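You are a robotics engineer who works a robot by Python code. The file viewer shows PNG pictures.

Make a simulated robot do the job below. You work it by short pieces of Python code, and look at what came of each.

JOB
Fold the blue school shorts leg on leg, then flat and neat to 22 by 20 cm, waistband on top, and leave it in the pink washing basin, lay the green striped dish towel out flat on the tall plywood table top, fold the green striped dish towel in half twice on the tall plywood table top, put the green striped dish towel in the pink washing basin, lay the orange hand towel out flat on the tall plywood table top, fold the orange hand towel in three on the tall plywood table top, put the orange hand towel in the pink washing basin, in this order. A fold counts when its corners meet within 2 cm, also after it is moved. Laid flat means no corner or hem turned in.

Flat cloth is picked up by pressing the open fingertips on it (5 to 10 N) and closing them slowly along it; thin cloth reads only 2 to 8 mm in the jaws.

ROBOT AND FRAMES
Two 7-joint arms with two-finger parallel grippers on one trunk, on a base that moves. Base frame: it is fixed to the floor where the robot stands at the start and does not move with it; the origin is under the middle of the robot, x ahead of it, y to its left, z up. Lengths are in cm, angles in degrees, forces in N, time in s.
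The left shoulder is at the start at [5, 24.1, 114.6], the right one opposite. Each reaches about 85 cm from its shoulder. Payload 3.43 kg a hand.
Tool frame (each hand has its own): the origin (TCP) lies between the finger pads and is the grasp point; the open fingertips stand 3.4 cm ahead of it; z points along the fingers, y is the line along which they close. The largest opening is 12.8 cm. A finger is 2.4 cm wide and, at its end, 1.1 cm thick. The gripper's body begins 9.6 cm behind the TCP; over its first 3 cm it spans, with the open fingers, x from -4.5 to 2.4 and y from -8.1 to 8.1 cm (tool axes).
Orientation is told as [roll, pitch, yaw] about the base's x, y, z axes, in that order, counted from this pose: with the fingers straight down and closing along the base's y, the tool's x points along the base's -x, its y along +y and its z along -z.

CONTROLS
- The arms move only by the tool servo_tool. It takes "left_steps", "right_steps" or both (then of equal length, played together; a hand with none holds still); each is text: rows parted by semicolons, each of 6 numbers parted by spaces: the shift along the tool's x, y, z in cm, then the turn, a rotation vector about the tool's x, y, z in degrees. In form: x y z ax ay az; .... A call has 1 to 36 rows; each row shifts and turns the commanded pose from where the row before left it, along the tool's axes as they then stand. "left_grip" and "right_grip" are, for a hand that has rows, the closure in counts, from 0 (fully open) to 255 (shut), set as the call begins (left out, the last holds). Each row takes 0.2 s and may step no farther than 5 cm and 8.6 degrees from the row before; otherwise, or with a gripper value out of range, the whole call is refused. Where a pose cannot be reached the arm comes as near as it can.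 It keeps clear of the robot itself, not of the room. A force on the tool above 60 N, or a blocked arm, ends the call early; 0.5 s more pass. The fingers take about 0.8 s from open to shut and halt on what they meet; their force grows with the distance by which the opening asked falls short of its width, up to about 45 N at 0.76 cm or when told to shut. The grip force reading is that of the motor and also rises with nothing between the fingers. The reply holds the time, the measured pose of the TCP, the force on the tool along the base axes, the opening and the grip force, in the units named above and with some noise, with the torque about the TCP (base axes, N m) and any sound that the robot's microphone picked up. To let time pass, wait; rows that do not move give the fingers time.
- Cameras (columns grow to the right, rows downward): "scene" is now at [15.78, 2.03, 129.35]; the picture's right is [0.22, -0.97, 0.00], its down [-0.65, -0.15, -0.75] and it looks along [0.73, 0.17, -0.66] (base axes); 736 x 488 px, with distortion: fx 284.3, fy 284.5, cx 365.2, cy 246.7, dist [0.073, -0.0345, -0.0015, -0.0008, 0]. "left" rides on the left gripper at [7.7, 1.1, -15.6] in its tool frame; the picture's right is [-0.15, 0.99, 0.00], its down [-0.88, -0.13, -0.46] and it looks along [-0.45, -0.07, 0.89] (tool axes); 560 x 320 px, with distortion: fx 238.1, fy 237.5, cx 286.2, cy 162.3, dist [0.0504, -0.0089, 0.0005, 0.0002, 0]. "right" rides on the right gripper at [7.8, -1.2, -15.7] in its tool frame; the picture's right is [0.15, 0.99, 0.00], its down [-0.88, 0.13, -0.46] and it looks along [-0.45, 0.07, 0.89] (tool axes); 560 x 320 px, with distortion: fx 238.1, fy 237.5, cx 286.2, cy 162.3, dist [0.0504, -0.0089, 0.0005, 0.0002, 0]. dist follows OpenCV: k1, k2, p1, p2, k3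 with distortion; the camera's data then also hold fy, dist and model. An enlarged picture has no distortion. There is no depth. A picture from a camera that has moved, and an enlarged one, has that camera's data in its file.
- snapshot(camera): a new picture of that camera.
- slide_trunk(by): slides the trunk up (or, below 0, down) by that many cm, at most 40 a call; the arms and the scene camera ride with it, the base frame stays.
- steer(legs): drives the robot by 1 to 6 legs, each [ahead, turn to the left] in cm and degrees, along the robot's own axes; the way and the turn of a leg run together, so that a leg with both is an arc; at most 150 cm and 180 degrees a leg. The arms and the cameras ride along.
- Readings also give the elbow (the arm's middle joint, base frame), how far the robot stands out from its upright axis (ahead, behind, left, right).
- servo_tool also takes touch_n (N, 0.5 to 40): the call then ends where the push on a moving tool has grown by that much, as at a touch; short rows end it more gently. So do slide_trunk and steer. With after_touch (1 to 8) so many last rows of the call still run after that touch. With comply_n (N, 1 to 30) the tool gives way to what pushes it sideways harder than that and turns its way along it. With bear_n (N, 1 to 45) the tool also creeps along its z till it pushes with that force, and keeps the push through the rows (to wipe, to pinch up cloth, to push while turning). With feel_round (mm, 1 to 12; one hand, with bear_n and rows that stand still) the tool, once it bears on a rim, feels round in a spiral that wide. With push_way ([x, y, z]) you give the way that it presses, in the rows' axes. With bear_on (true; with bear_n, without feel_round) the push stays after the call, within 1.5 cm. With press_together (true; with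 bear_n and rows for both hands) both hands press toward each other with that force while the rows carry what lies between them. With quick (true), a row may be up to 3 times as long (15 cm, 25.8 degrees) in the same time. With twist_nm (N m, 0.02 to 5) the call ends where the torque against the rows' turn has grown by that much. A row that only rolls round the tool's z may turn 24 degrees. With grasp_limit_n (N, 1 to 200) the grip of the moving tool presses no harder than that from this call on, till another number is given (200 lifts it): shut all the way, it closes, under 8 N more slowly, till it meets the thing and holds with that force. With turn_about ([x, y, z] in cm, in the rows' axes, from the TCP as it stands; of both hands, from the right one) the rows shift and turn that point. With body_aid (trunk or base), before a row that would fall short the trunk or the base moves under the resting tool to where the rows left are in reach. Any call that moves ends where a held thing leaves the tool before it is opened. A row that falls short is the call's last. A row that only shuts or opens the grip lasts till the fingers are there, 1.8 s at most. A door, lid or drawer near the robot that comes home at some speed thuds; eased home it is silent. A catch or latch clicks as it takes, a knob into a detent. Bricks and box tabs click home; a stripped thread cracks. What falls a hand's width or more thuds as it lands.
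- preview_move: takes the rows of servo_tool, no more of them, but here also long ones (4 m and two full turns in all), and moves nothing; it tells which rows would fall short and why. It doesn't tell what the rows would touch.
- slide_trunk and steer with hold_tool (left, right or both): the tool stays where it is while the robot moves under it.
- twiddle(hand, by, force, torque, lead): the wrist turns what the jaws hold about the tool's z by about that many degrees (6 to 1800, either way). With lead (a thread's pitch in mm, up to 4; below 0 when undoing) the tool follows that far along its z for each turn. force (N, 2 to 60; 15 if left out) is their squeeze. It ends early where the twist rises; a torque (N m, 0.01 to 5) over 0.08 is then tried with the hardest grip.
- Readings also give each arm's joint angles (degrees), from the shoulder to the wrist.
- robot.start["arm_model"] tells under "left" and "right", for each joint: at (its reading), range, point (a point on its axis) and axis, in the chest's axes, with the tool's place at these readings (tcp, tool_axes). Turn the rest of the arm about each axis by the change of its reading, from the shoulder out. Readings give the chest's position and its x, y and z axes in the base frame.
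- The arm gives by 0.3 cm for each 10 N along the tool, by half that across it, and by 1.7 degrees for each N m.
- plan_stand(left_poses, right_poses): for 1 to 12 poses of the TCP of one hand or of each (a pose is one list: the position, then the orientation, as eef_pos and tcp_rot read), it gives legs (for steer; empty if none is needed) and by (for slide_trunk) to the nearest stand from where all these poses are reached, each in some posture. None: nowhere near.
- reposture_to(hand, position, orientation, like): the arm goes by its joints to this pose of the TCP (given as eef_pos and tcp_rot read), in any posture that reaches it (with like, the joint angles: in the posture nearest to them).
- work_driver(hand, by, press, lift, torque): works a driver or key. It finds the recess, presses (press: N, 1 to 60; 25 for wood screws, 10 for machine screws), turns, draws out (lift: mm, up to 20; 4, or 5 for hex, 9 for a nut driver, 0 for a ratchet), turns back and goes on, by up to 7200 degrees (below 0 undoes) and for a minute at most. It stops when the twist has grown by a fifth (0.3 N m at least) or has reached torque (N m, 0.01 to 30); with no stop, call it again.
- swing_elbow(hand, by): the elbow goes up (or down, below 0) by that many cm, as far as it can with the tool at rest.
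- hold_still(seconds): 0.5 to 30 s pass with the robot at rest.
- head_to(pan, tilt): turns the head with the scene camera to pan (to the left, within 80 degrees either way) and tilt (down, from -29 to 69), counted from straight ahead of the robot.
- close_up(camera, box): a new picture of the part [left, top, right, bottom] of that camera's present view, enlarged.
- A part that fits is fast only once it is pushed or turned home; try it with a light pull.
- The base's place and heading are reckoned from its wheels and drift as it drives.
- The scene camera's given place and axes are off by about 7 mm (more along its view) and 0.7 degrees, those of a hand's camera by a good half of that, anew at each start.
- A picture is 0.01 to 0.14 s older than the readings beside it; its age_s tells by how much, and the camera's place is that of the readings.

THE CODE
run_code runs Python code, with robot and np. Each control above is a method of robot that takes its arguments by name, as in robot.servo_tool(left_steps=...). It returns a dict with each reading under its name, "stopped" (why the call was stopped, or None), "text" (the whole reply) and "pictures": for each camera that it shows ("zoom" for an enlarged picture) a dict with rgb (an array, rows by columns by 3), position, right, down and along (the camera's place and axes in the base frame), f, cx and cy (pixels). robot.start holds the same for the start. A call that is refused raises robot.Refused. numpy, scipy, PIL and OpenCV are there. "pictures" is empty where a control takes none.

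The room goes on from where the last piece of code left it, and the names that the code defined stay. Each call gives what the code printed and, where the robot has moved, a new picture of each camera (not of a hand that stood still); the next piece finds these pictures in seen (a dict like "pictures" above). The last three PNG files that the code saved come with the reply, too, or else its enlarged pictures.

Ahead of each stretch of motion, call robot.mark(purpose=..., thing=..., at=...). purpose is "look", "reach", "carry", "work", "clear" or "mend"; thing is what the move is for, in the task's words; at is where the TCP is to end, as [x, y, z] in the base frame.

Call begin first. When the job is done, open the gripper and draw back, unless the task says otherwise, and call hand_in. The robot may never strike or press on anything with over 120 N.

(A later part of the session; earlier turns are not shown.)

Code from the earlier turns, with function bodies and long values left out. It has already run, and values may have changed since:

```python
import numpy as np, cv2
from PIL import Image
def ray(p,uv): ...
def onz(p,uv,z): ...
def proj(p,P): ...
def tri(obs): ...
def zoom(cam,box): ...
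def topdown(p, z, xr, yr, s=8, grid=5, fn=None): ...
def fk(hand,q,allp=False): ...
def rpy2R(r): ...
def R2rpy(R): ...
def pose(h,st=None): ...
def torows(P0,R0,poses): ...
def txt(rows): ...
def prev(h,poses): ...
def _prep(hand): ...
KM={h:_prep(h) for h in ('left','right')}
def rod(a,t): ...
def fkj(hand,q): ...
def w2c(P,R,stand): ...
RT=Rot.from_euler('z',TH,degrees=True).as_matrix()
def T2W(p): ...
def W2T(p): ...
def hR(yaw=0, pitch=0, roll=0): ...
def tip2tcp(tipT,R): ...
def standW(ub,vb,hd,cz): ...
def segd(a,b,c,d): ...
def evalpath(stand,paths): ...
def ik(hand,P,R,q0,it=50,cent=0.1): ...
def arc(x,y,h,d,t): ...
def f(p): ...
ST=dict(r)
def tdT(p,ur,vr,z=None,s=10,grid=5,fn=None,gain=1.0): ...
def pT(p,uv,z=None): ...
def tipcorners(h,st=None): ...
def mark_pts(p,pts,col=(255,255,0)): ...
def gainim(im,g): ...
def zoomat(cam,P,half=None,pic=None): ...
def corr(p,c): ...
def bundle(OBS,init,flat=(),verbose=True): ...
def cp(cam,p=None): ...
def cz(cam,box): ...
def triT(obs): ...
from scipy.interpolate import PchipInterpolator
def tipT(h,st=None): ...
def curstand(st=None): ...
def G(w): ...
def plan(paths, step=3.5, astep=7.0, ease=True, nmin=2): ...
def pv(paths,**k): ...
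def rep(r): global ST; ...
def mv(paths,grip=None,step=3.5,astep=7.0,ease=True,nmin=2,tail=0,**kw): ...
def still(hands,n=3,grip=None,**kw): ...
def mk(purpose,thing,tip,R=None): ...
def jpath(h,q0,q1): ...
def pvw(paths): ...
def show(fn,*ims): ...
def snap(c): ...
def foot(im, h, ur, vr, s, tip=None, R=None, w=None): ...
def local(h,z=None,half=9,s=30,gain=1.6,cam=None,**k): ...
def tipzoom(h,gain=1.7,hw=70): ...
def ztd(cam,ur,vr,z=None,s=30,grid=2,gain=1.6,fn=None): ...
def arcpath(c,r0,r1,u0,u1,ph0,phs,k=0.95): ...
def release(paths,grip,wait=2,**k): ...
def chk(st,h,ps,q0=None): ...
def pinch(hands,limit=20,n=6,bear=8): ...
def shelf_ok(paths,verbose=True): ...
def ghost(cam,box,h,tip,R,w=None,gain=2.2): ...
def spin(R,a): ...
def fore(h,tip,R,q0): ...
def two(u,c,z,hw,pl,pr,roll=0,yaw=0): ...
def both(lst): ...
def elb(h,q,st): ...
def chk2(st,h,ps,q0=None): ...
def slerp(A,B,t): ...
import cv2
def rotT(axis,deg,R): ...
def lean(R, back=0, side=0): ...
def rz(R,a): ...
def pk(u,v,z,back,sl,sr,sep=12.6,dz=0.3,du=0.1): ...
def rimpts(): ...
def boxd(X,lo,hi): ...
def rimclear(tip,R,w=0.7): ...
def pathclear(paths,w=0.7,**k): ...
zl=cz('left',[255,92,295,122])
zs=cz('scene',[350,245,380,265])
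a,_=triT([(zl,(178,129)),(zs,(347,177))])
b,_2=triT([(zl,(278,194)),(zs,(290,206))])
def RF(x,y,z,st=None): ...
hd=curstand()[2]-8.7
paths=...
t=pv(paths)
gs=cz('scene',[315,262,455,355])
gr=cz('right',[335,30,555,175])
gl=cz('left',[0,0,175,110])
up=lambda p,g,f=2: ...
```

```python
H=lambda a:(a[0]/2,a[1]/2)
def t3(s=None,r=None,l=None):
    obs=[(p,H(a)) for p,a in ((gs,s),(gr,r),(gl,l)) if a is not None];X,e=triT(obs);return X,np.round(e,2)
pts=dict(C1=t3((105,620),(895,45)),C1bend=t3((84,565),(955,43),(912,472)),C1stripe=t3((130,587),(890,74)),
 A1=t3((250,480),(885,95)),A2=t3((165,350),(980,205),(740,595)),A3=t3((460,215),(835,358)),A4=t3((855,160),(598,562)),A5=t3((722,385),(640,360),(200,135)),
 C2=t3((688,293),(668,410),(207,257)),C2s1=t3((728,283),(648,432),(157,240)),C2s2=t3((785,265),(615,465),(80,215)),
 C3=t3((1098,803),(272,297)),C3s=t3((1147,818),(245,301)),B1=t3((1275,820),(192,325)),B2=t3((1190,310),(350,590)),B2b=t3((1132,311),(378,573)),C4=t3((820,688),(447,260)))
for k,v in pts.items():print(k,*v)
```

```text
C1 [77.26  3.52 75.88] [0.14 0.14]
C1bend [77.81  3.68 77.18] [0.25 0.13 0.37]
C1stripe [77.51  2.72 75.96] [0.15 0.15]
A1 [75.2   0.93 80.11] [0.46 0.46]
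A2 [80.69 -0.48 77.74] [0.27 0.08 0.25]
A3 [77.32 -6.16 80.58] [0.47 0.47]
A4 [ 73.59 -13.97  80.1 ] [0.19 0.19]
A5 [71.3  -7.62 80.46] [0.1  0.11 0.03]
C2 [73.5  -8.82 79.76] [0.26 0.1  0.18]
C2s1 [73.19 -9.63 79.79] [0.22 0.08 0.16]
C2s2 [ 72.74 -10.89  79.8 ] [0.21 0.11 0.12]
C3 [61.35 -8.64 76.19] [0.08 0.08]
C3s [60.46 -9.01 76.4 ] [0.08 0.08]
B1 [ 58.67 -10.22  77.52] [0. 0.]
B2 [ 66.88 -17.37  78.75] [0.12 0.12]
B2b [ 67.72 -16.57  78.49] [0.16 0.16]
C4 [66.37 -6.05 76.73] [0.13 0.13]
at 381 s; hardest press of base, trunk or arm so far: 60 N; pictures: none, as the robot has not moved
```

```python
print(KM['right'][5].T,KM['left'][5].T)
def frameR(z,y):
    # tool orientation from finger direction z and closing direction y (table frame)
    z=np.array(z,float);z/=np.linalg.norm(z);y=np.array(y,float);y-=z*(y@z);y/=np.linalg.norm(y)
    return RT@np.c_[np.cross(y,z),y,z]
print(W2T(hR(90)[:,0]),W2T(hR(90)[:,1]),W2T(hR(-90)[:,0]),W2T(hR(-90)[:,1]))
RG1=hR(90,-60)
RG2=rz(lean(hR(-90),-42,0),22)
print(W2T(RG2[:,2]),W2T(RG2[:,1]))
for hd in (0,-8):
    st=standW(33.55,28.7,hd,114.4);print(hd)
    chk2(st,'left',[((77.5,9,81),RG1),((77.5,2.2,77),RG1),((70,15,95),hR(90,-20))])
    chk2(st,'right',[((77,-7.5,85),RG2),((72.1,-9.4,80),RG2),((70,-6,95),hR(-90,-20))])
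```

```text
[[ -66.  -23. -147.    2. -164. -115. -172.]
 [ 170.  147.  147.  144.  164.  115.  172.]] [[ -66.  -23. -147.    2. -164. -115. -172.]
 [ 170.  147.  147.  144.  164.  115.  172.]]
[-0. -1.  0.] [-1.  0.  0.] [-0.  1.  0.] [1. 0. 0.]
[-0.62040709 -0.25066074 -0.74314483] [ 0.68903188  0.27838695 -0.66913061]
0
   l [77.5  9.  81. ] err 0.0/0.0 [ 56  15 -81  83 -84  34 -45] elbow [64. 59. 98.] wrist [77. 32. 95.]
   l [77.5  2.2 77. ] err 0.0/0.0 [ 53   2 -81  67 -83  32 -52] elbow [64. 52. 96.] wrist [77. 26. 91.]
   l [70 15 95] err 0.0/0.0 [ 99   6 -88  98 -82  72   2] elbow [ 69.  54. 119.] wrist [ 70.  24. 120.]
   r [77.  -7.5 85. ] err 0.0/0.0 [  94   28 -123   54  -69  110  -92] elbow [ 67.  -9. 115.] wrist [ 94.  -1. 105.]
   r [72.1 -9.4 80. ] err 0.0/0.0 [  90   38 -120   68  -74  105  -85] elbow [ 64. -13. 113.] wrist [ 89.  -3. 100.]
   r [70 -6 95] err 0.0/0.0 [104  86 -93 111 -67  91 -63] elbow [ 42. -26. 115.] wrist [ 70. -15. 120.]
-8
   l [77.5  9.  81. ] err 0.0/0.0 [ 56  26 -81  92 -89  29 -37] elbow [67. 60. 99.] wrist [77. 32. 95.]
   l [77.5  2.2 77. ] err 0.0/0.0 [ 53  13 -82  77 -90  27 -41] elbow [67. 53. 96.] wrist [77. 26. 91.]
   l [70 15 95] err 0.0/0.0 [ 97  16 -86 106 -85  74   9] elbow [ 73.  54. 118.] wrist [ 70.  24. 120.]
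   r [77.  -7.5 85. ] err 0.0/0.0 [  89   11 -121   34  -72  114 -102] elbow [ 65.  -4. 113.] wrist [ 94.  -1. 105.]
   r [72.1 -9.4 80. ] err 0.0/0.0 [  88   23 -120   55  -74  106  -92] elbow [ 63. -10. 113.] wrist [ 89.  -3. 100.]
   r [70 -6 95] err 0.0/0.0 [105  72 -97 105 -66  87 -65] elbow [ 42. -26. 117.] wrist [ 70. -15. 120.]
at 381 s; hardest press of base, trunk or arm so far: 60 N; pictures: none, as the robot has not moved
```

```python
mk('reach','green striped dish towel',(77.5,2.2,77),RG1)
rep(robot.steer(legs=[[0,34.6]],hold_tool='left'))
rep(robot.head_to(pan=-18,tilt=42))
RL0=pose('left')[1];RR0=pose('right')[1]
a1=W2T(RG1[:,2]);a2=W2T(RG2[:,2])
G1=np.array([77.5,2.2,77.0]);G2=np.array([72.1,-9.4,80.0])
paths={'left':[((79,15,88),slerp(RL0,RG1,0.6)),(G1-5.5*a1,RG1)],'right':[((75.5,-4,90),slerp(RR0,RG2,0.6)),(G2-6.5*a2,RG2)]}
t=pv(paths);print(t,shelf_ok(paths))
if 'short' not in t:
    mv(paths,grip={'left':4.0,'right':2.8})
```

```text
t=386.1 stop=None
  L tip [82.63 20.84 95.14] w=4.00 gf=0.1 F=[-1.   1.7 -0.3] q=[  96  -10  -85   43  -84  108 -110]
  R tip [69.04 -0.64 95.01] w=4.00 gf=0.0 F=[-0.7 -2.5  1.4] q=[103  58 -93 110 -71  99 -78]
  * hardest press of base, trunk or arm so far: 60 N
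  * stops so far: 2
  * cut short: leg 1
t=387.2 stop=None
  L tip [82.64 20.85 95.13] w=4.00 gf=0.1 F=[-0.9  1.8 -0.3] q=[  96  -10  -85   43  -84  108 -110]
  R tip [69.05 -0.62 95.  ] w=4.00 gf=0.1 F=[-0.7 -2.5  1.4] q=[103  58 -93 110 -71  99 -78]
  * hardest press of base, trunk or arm so far: 60 N
  * stops so far: 2
highest point under the shelf: 126.3
15 rows: every row is in reach True
t=390.7 stop=None
  L tip [77.47  6.92 79.77] w=4.00 gf=0.1 F=[-1.5  3.  -0.3] q=[ 50  18 -75  85 -93  34 -41]
  R tip [76.09 -7.71 84.83] w=2.80 gf=0.0 F=[-1.7 -1.4  2.1] q=[  92   20 -121   47  -71  112  -95]
  * left joints allow a turn about the tool's z of: [130.0, -230.0]
  * right joints allow a turn about the tool's z of: [270.0, -70.0]
  * hardest press of base, trunk or arm so far: 60 N
  * stops so far: 2
at 391 s; hardest press of base, trunk or arm so far: 60 N; pictures: scene, right, left
```

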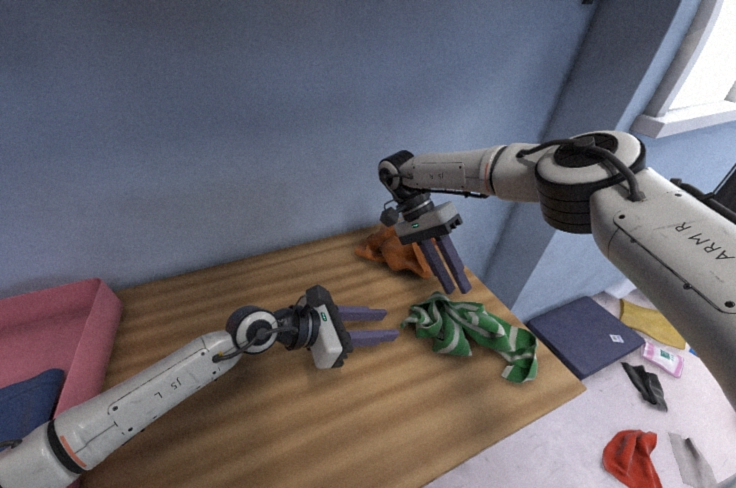

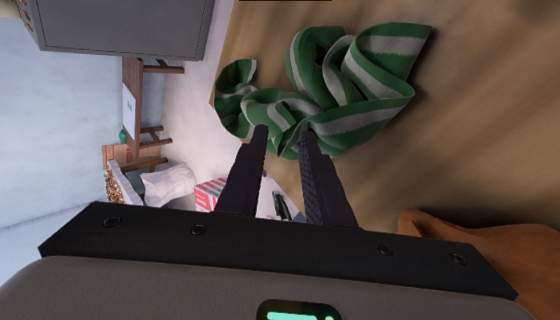

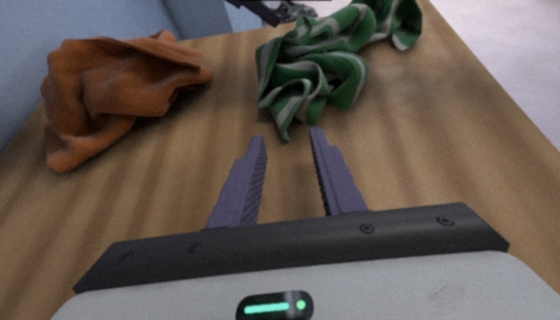

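```python
st=curstand();print(W2T(np.r_[st[:2],0]),st[2]-8.7)
gs=cz('scene',[392,280,512,365]);gr=cz('right',[235,70,345,165]);gl=cz('left',[240,60,350,150]);gr1=cz('right',[350,10,450,110])
show('a.png',up(gs,1.7));show('b.png',up(gr,1.9));show('c.png',up(gl,1.8))
```

```text
[33.53818332 28.70729628  0.        ] -5.237316377198361
at 391 s; hardest press of base, trunk or arm so far: 60 N; pictures: a.png, b.png, c.png
```

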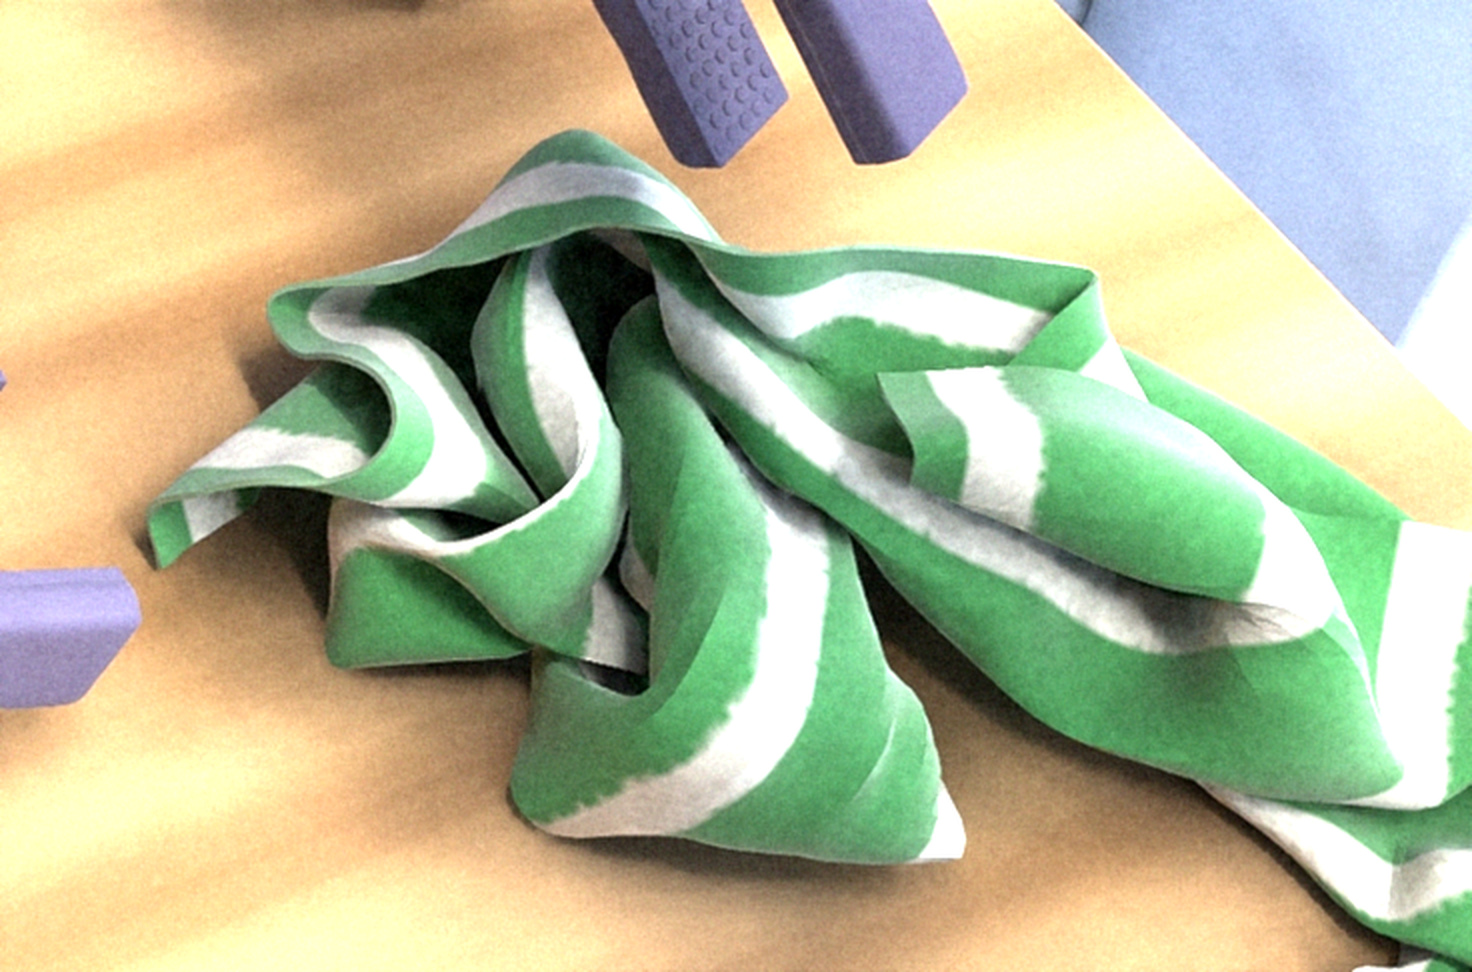

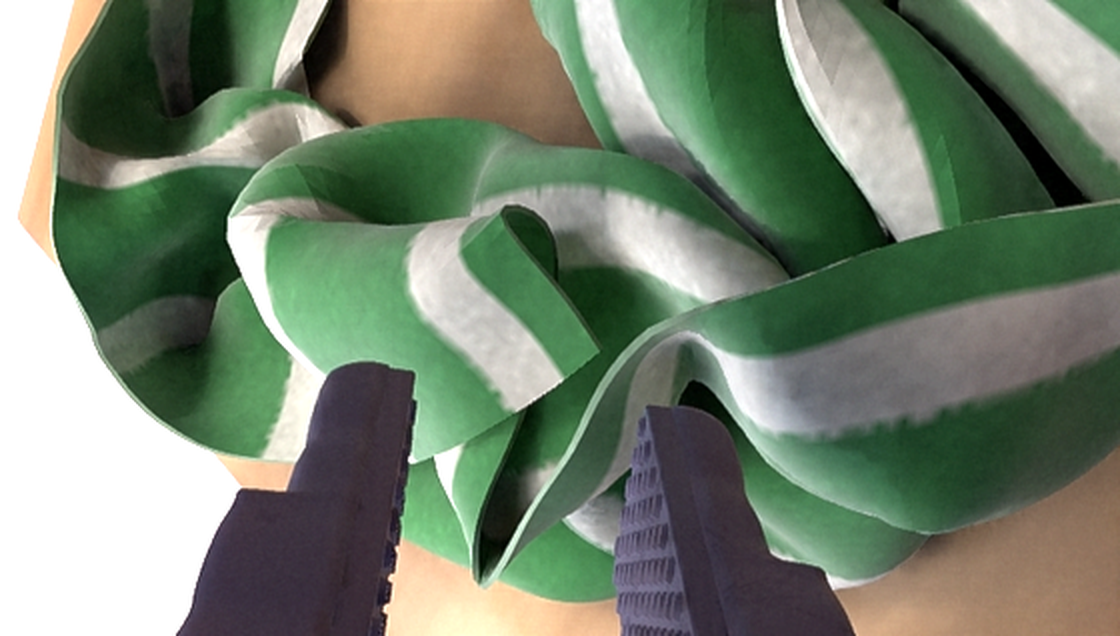

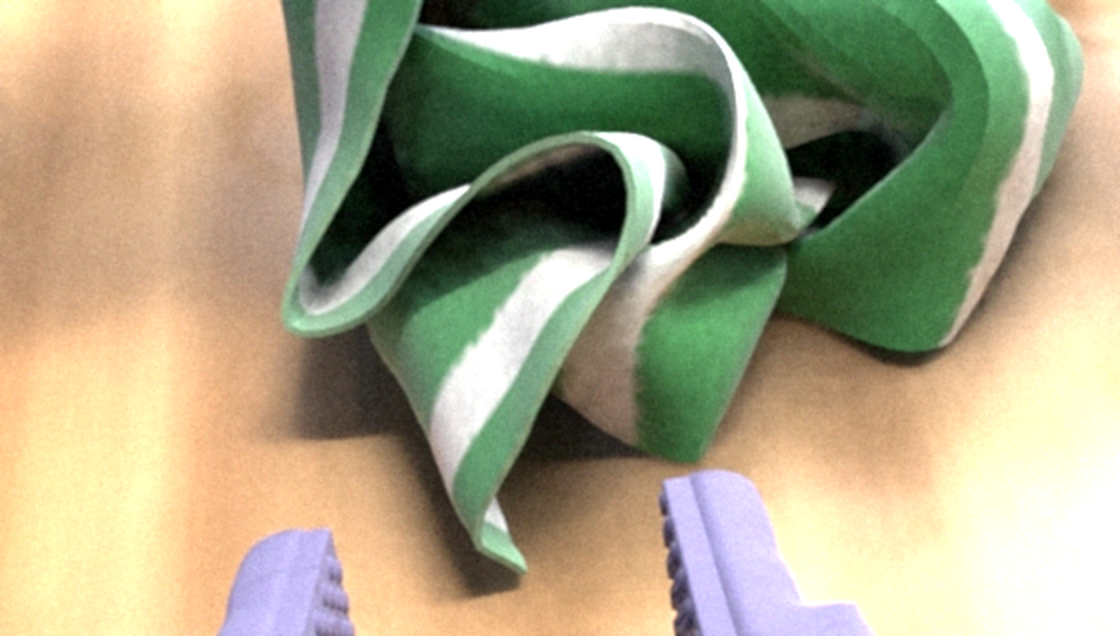

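```python
pts=dict(C1=t3((160,570),None,(523,570)),C1bend=t3((148,512),None,(475,545)),A1=t3((395,420),None,(622,160)),nb=t3((340,668),None,(697,460)),
 C2=t3((878,375),(598,350)),C2s1=t3((925,371),(563,377)),C2s2=t3((995,367),(517,412)),A5=t3((912,482),(507,206)),A4=t3((1097,272),(485,585)),A3=t3((700,240),(690,315)))
for k,v in pts.items():print(k,*v)
def fingers(p,tip,R,w,im,col=(255,0,0),sc=2):
    P=tip2tcp(tip,R)
    for sg in (1,-1):
        V=np.array([[x,sg*y,z] for x in (-1.2,1.2) for y in (w/2,w/2+1.1) for z in (3.4,0.5)])
        c=(proj(p,P+V@R.T)*sc).astype(int)
        for i in range(8):
            for b in (1,2,4):
                if i<i^b: cv2.line(im,tuple(map(int,c[i])),tuple(map(int,c[i^b])),col,1)
    return im
globals()['fingers']=fingers
```

```text
C1 [77.43  3.94 76.26] [0.02 0.02]
C1bend [78.09  3.93 77.09] [0.05 0.05]
A1 [75.44  0.98 81.44] [0.27 0.27]
nb [74.52  1.77 75.8 ] [0.03 0.03]
C2 [73.69 -8.4  80.29] [0. 0.]
C2s1 [73.4  -9.21 80.34] [0. 0.]
C2s2 [ 72.96 -10.4   80.34] [0.04 0.04]
A5 [71.37 -7.27 80.85] [0.1 0.1]
A4 [ 73.98 -13.65  80.19] [0.07 0.07]
A3 [76.   -5.49 82.89] [0.07 0.07]
at 391 s; hardest press of base, trunk or arm so far: 60 N; pictures: none, as the robot has not moved
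```

```python
def dense(c,n=200):
    c=np.array(c,float);t=np.r_[0,np.cumsum(np.linalg.norm(np.diff(c,axis=0),axis=1))];return PchipInterpolator(t,c)(np.linspace(0,t[-1],n))
def curve3(pa,ca,pb,cb,sc=2):
    D=dense(cb);out=[]
    for a in ca:
        res=[triT([(pa,np.array(a)/sc),(pb,b/sc)]) for b in D[::2]];i=int(np.argmin([r_[1].sum() for r_ in res]));out.append(res[i][0]);print(a,res[i][0],res[i][1].round(2))
    return np.array(out)
Wc=curve3(gr,[(690,312),(640,340),(605,380),(575,435),(540,497),(505,560)],gs,[(600,230),(700,238),(760,250),(850,245),(950,250),(1030,258),(1097,272)])
e=np.array([73.3,-9.45,80.33]);d=np.array([0.95,-0.31,0]);d/=np.linalg.norm(d);cw=np.array([-d[1],d[0],0])
print(np.c_[(Wc-e)@d,(Wc-e)@cw,Wc[:,2]].round(2))
```

```text
(690, 312) [76.1  -5.27 83.06] [0.01 0.01]
(640, 340) [75.57 -6.21 82.86] [0. 0.]
(605, 380) [75.32 -7.16 82.67] [0. 0.]
(575, 435) [75.15 -8.44 82.31] [0.01 0.01]
(540, 497) [ 74.87 -10.1   81.72] [0.02 0.02]
(505, 560) [ 74.46 -12.21  80.88] [0.01 0.01]
[[ 1.37  4.84 83.06]
 [ 1.15  3.78 82.86]
 [ 1.21  2.8  82.67]
 [ 1.45  1.53 82.31]
 [ 1.69 -0.13 81.72]
 [ 1.96 -2.26 80.88]]
at 391 s; hardest press of base, trunk or arm so far: 60 N; pictures: none, as the robot has not moved
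```

```python
def Rlean(a): return frameR(-d*np.sin(np.radians(a))-np.array([0,0,1])*np.cos(np.radians(a)),d)
def at2(s_,z): return np.r_[(e+s_*d)[:2],z]
G1=np.array([77.6,2.3,77.35]);G2=at2(-1.5,80.45)
ia,ib,ic=up(gs,1.7),up(gr,1.9),up(gl,1.8)
for p_,im in ((gs,ia),(gl,ic)): fingers(p_,G1,RG1,3.2,im)
for p_,im in ((gs,ia),(gr,ib)): fingers(p_,G2,Rlean(42),3.0,im);fingers(p_,at2(-0.97,80.1),Rlean(28),3.0,im,(0,0,255))
show('a.png',ia);show('b.png',ib);show('c.png',ic)
paths={'left':[(G1-3.6*a1,RG1),(G1-1.8*a1,RG1),(G1,RG1)],'right':[(at2(-0.97,83.6),Rlean(28)),(at2(-0.97,80.1),Rlean(28)),(G2,Rlean(42))]}
print(pv(paths))
```

```text
11 rows: every row is in reach
at 391 s; hardest press of base, trunk or arm so far: 60 N; pictures: scene, a.png, b.png, c.png
```

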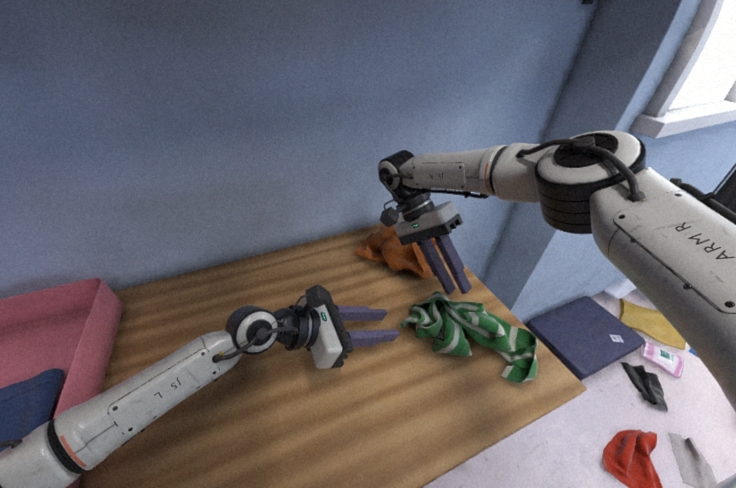

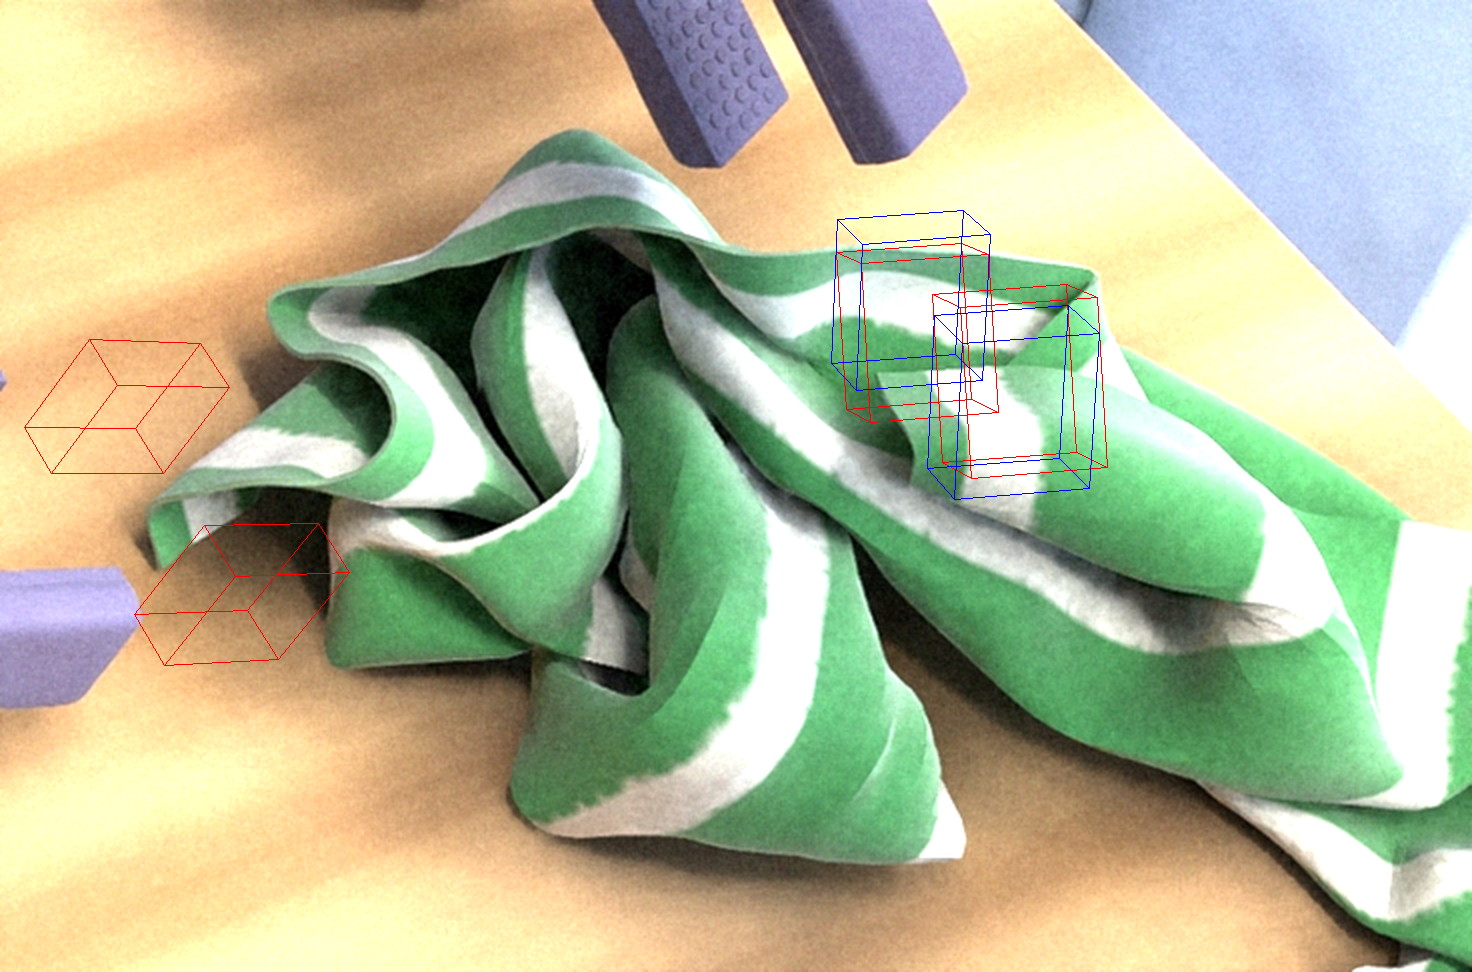

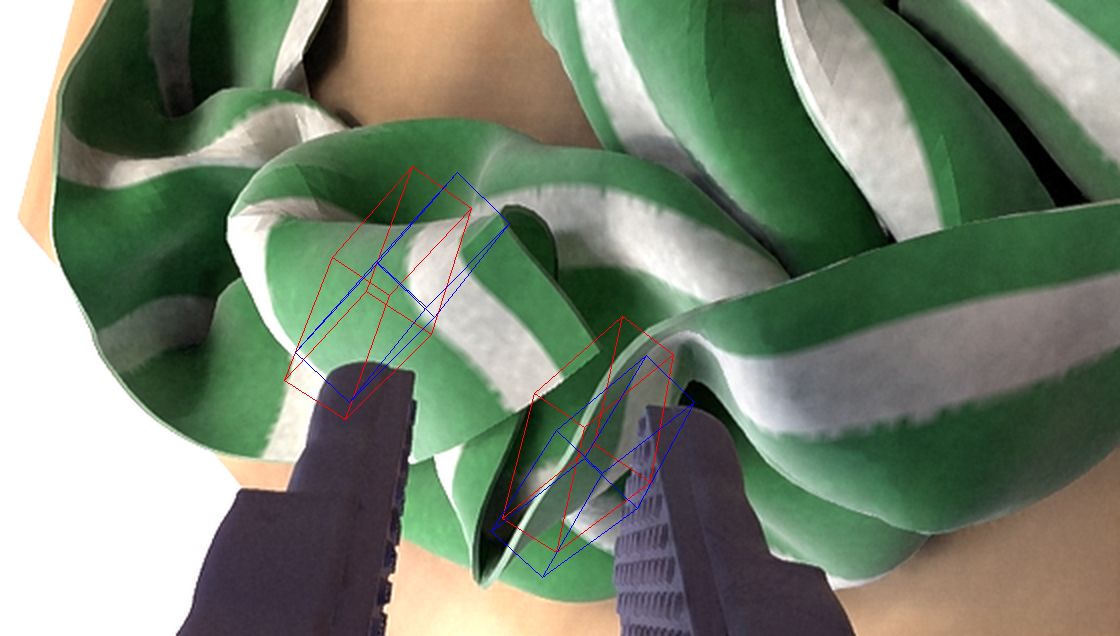

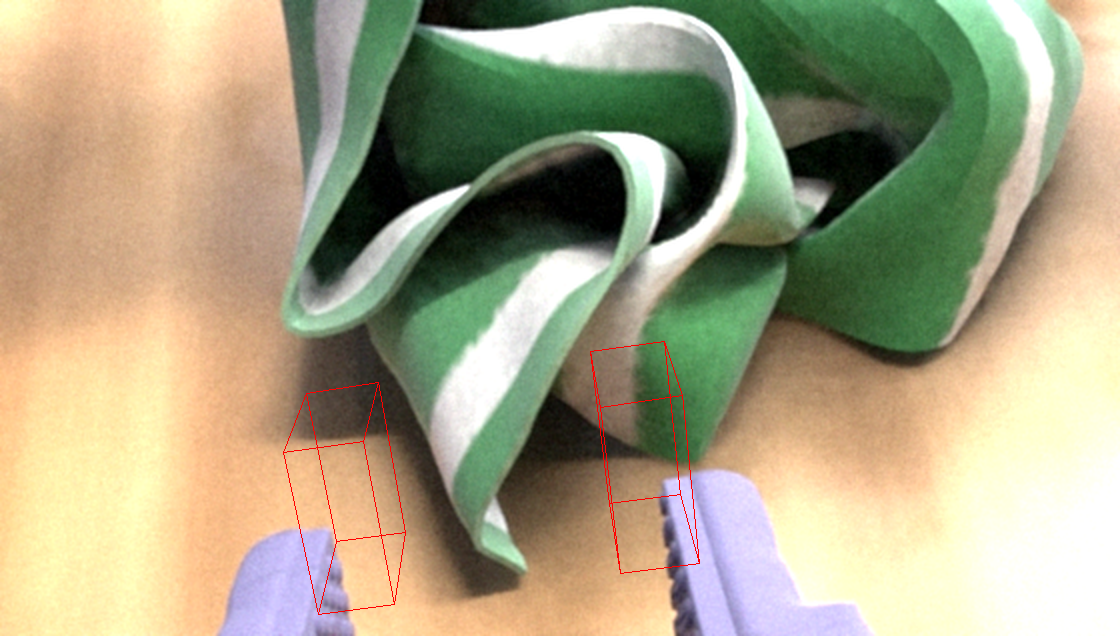

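```python
G1=np.array([77.75,2.3,77.35])
paths={'left':[(G1-3.9*a1,RG1),(G1-3.0*a1,RG1),(G1-1.2*a1,RG1),(G1,RG1)],'right':[(at2(-0.9,84.8),Rlean(28)),(at2(-0.97,83.0),Rlean(28)),(at2(-0.97,80.1),Rlean(28)),(G2,Rlean(42))]}
mk('reach','green striped dish towel',G2,Rlean(42))
mv(paths,grip={'left':3.2,'right':3.0},step=1.8)
show('a.png',tipzoom('left',1.8,55),tipzoom('right',1.9,55));show('b.png',up(cz('scene',[385,280,505,365]),1.7))
```

```text
t=393.6 stop=None
  L tip [77.76  2.29 77.29] w=3.20 gf=0.1 F=[-1.5  0.4 -1.3] q=[ 50   8 -76  72 -91  33 -46]
  R tip [71.92 -9.04 80.43] w=3.00 gf=0.0 F=[-2.3 -1.1  0.1] q=[  86   34 -117   45  -56  106  -70]
  * left joints allow a turn about the tool's z of: [120.0, -220.0]
  * right joints allow a turn about the tool's z of: [250.0, -100.0]
  * hardest press of base, trunk or arm so far: 60 N
  * stops so far: 2
at 394 s; hardest press of base, trunk or arm so far: 60 N; pictures: scene, right, left, a.png, b.png
```

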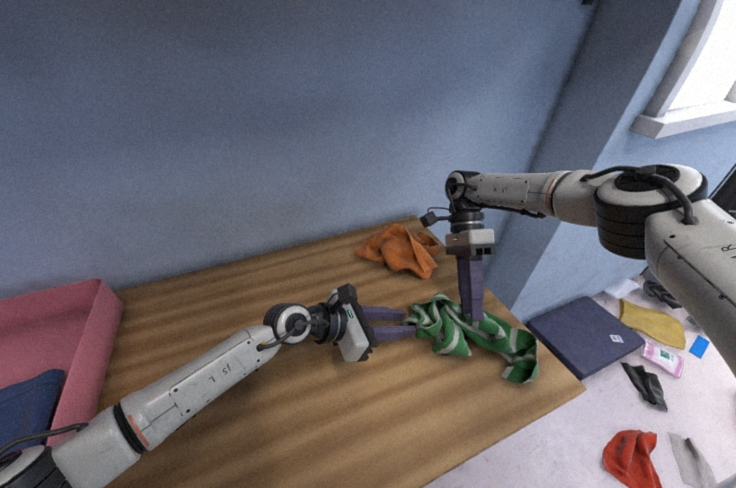

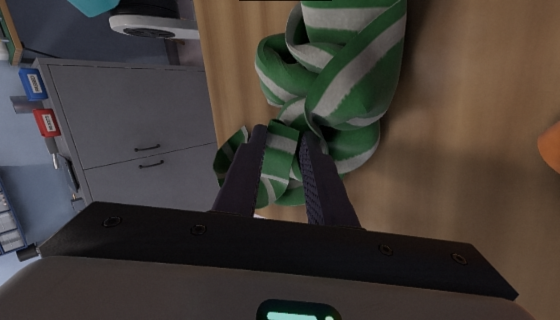

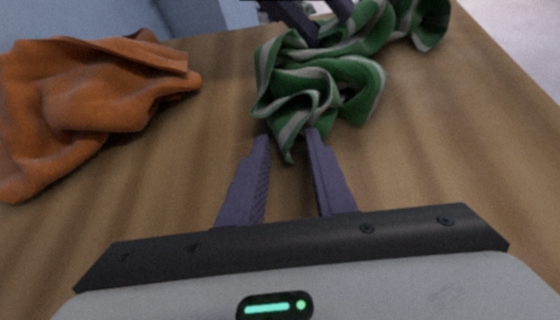

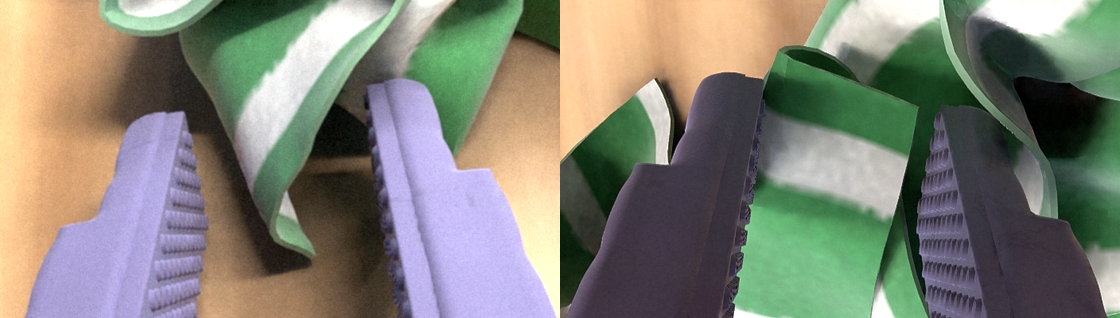

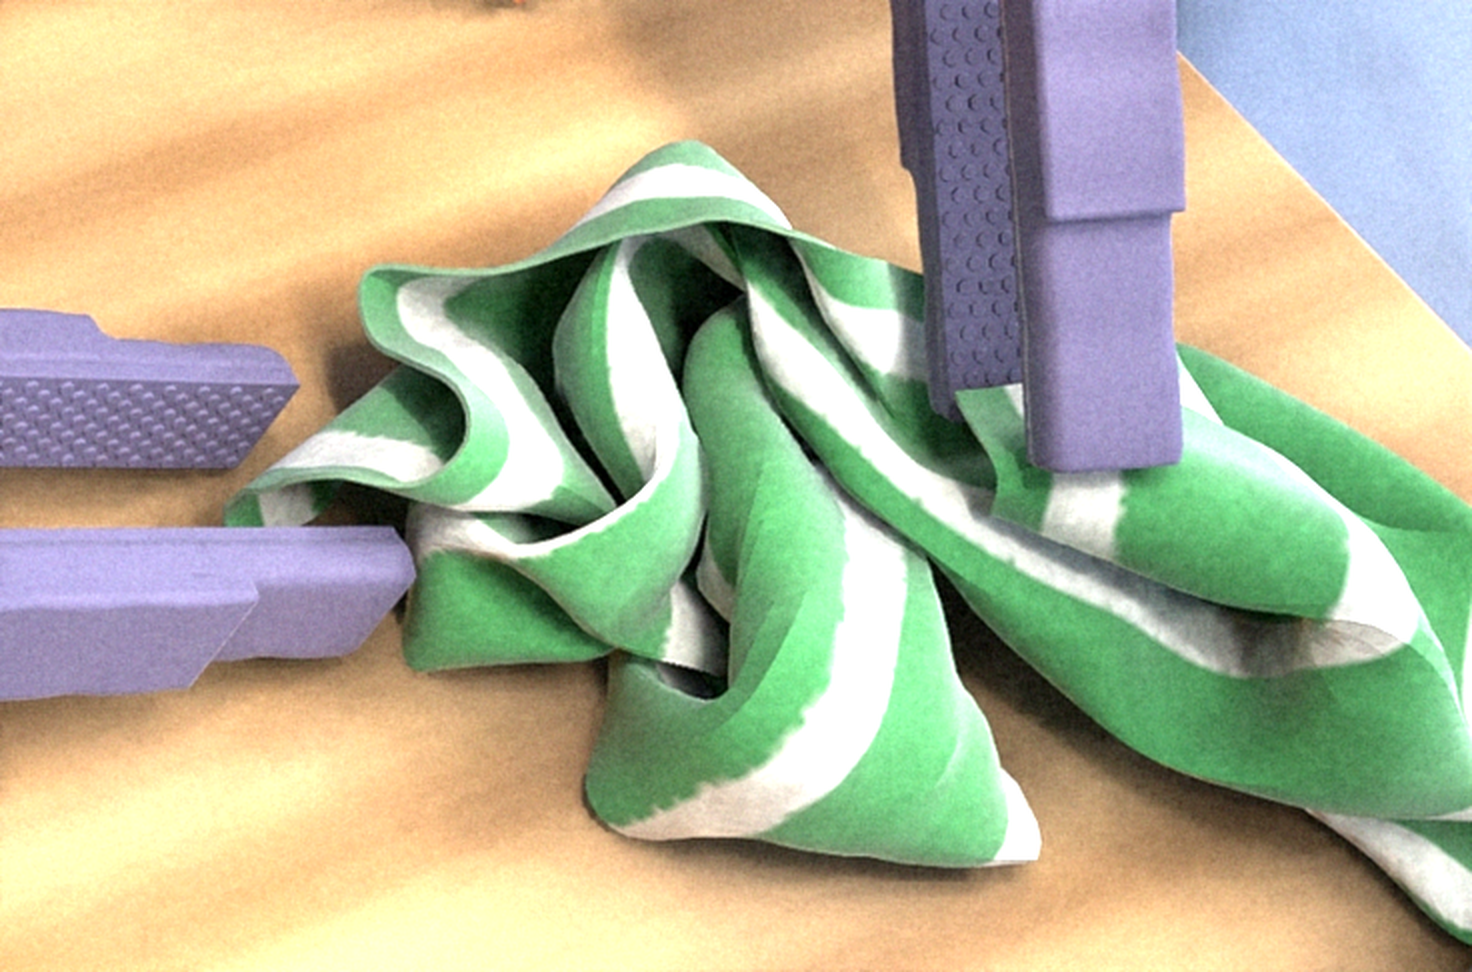

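```python
print(tipT('left'),tipT('right'),ST['left_width'],ST['right_width'])
still(['left','right'],n=5,grip={'left':0,'right':0},grasp_limit_n=18)
show('a.png',tipzoom('left',1.8,45),tipzoom('right',1.9,45));show('b.png',up(cz('scene',[385,280,505,365]),1.7))
```

```text
[77.76  2.29 77.29] [71.92 -9.04 80.43] 3.2 3.0
t=396.6 stop=None
  L tip [77.75  2.31 77.29] w=0.20 gf=18.3 F=[-1.3  0.5 -1.3] q=[ 50   8 -76  72 -91  33 -46]
  R tip [71.91 -9.06 80.44] w=0.20 gf=19.4 F=[-2.4 -0.4  0.5] q=[  86   34 -117   45  -56  106  -70]
  * left joints allow a turn about the tool's z of: [120.0, -220.0]
  * right joints allow a turn about the tool's z of: [250.0, -100.0]
  * hardest press of base, trunk or arm so far: 60 N
  * stops so far: 2
at 397 s; hardest press of base, trunk or arm so far: 60 N; pictures: scene, right, left, a.png, b.png
```

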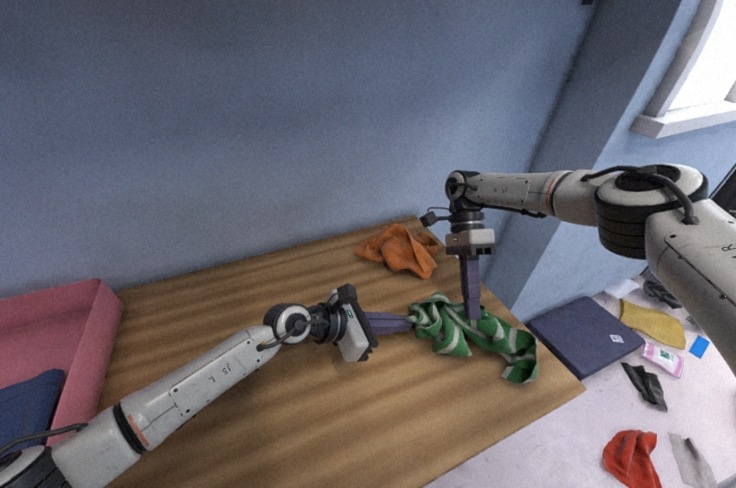

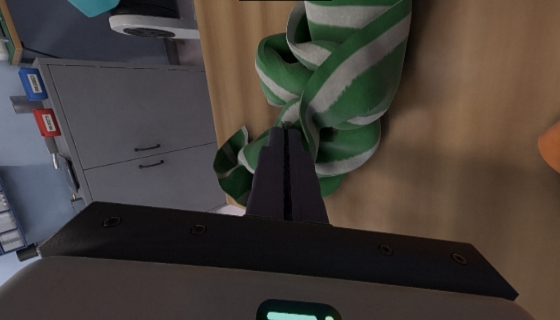

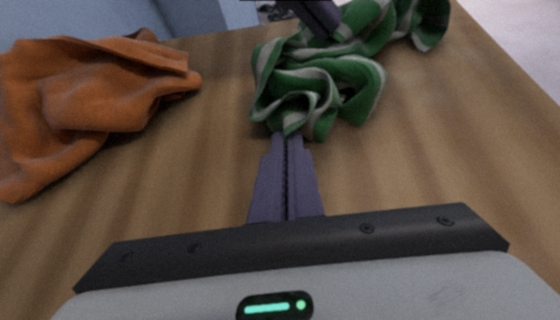

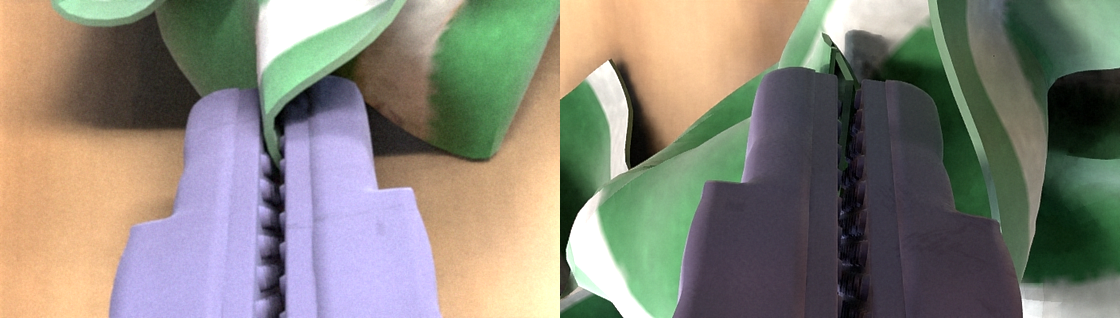

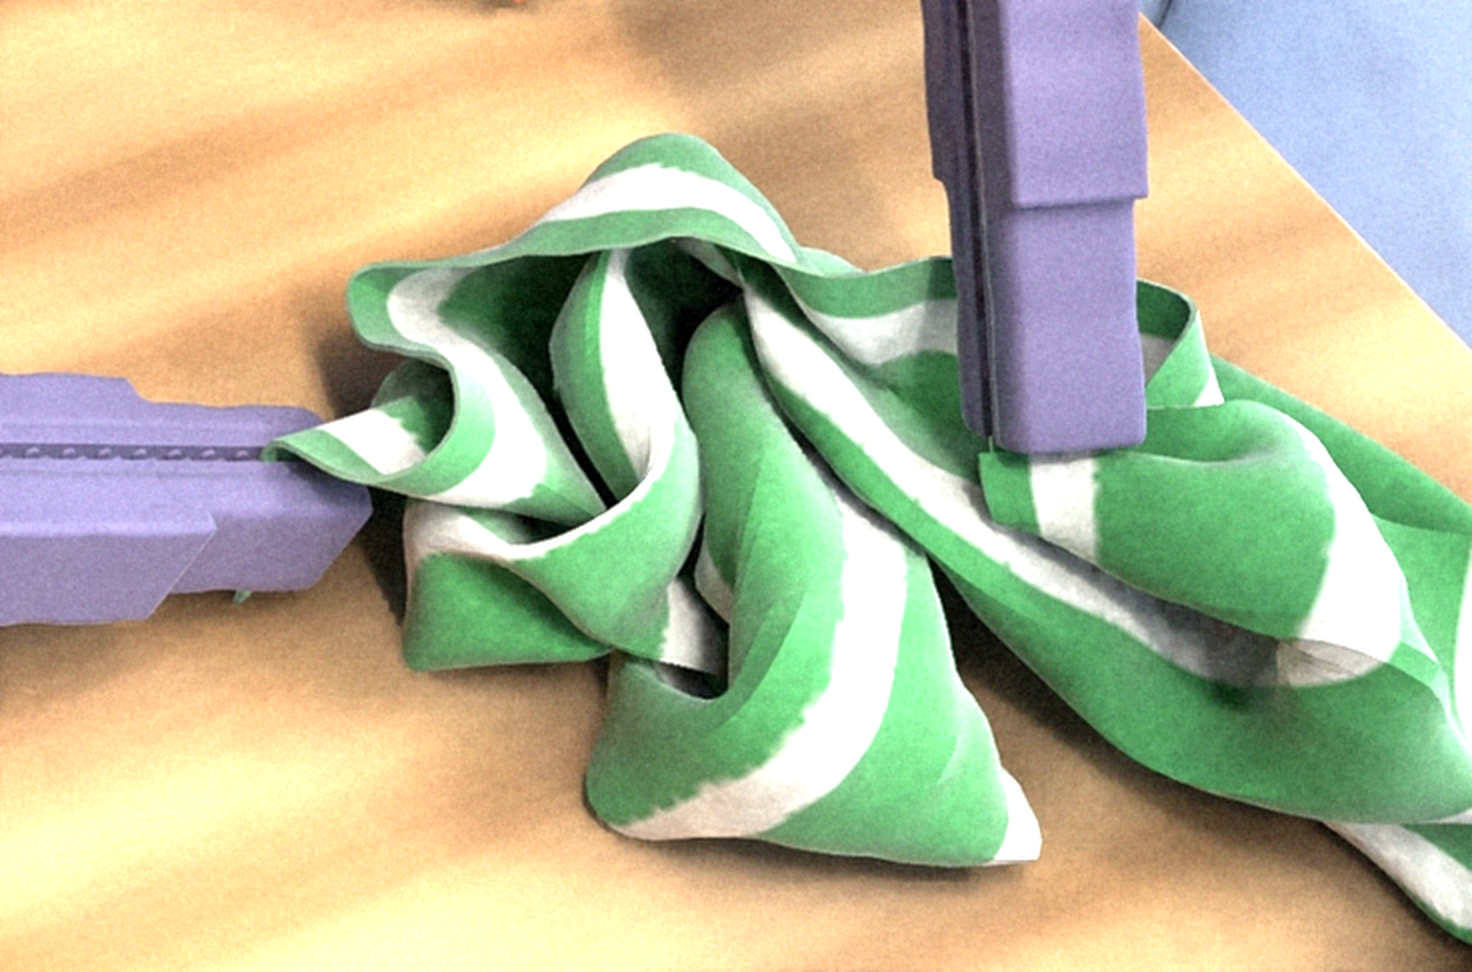

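```python
paths={'left':[((76,7,85),hR(90,-46)),((71,24,99),hR(90,-18)),((65,45,108),hR(90,0))],
       'right':[((72,-8,87),Rlean(25)),((69,0,99),lean(hR(-96,-20),-8)),((65,13,108),hR(-90,-40))]}
t=pv(paths);print(t,shelf_ok(paths))
if 'short' not in t:
    mk('work','green striped dish towel',(65,45,108),hR(90,0))
    mv(paths,step=3.5,grip={'left':0,'right':0},grasp_limit_n=25)
    rep(robot.head_to(pan=5,tilt=42))
```

```text
highest point under the shelf: 130.3
17 rows: every row is in reach True
t=400.6 stop=None
  L tip [ 64.84  45.07 107.96] w=0.20 gf=26.9 F=[-0.9  0.6 -0.7] q=[119  51 -78 124 -54 107  -4]
  R tip [ 64.96  13.11 107.93] w=0.20 gf=25.8 F=[-2.6 -0.9 -1.1] q=[122  70 -98 122 -42  72 -41]
  * left joints allow a turn about the tool's z of: [170.0, -200.0]
  * right joints allow a turn about the tool's z of: [230.0, -130.0]
  * hardest press of base, trunk or arm so far: 60 N
  * stops so far: 2
t=402.2 stop=None
  L tip [ 64.85  45.05 107.95] w=0.20 gf=26.7 F=[-1.   0.8 -0.7] q=[119  51 -78 124 -54 107  -4]
  R tip [ 64.96  13.09 107.9 ] w=0.20 gf=26.5 F=[-2.7 -0.9 -1. ] q=[122  70 -98 122 -42  72 -41]
  * hardest press of base, trunk or arm so far: 60 N
  * stops so far: 2
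at 403 s; hardest press of base, trunk or arm so far: 60 N; pictures: scene, right, left
```

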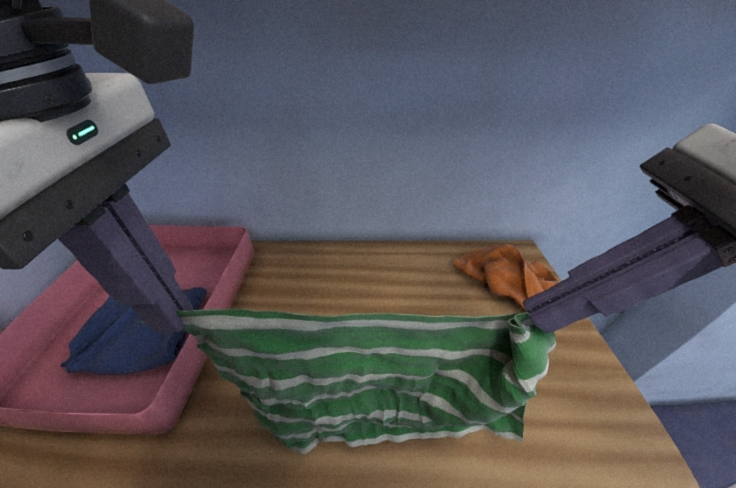

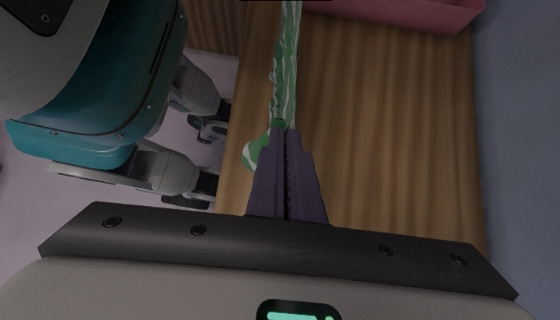

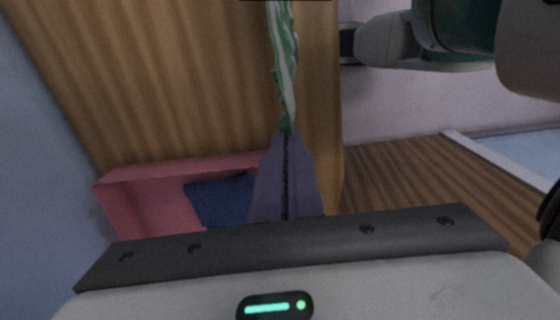

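```python
gs=cz('scene',[470,295,580,405]);show('a.png',up(gs,1.9));show('b.png',tipzoom('right',1.9,50),tipzoom('left',1.8,50));show('c.png',up(cz('scene',[170,290,570,465]),1.8))
```

```text
at 403 s; hardest press of base, trunk or arm so far: 60 N; pictures: a.png, b.png, c.png
```

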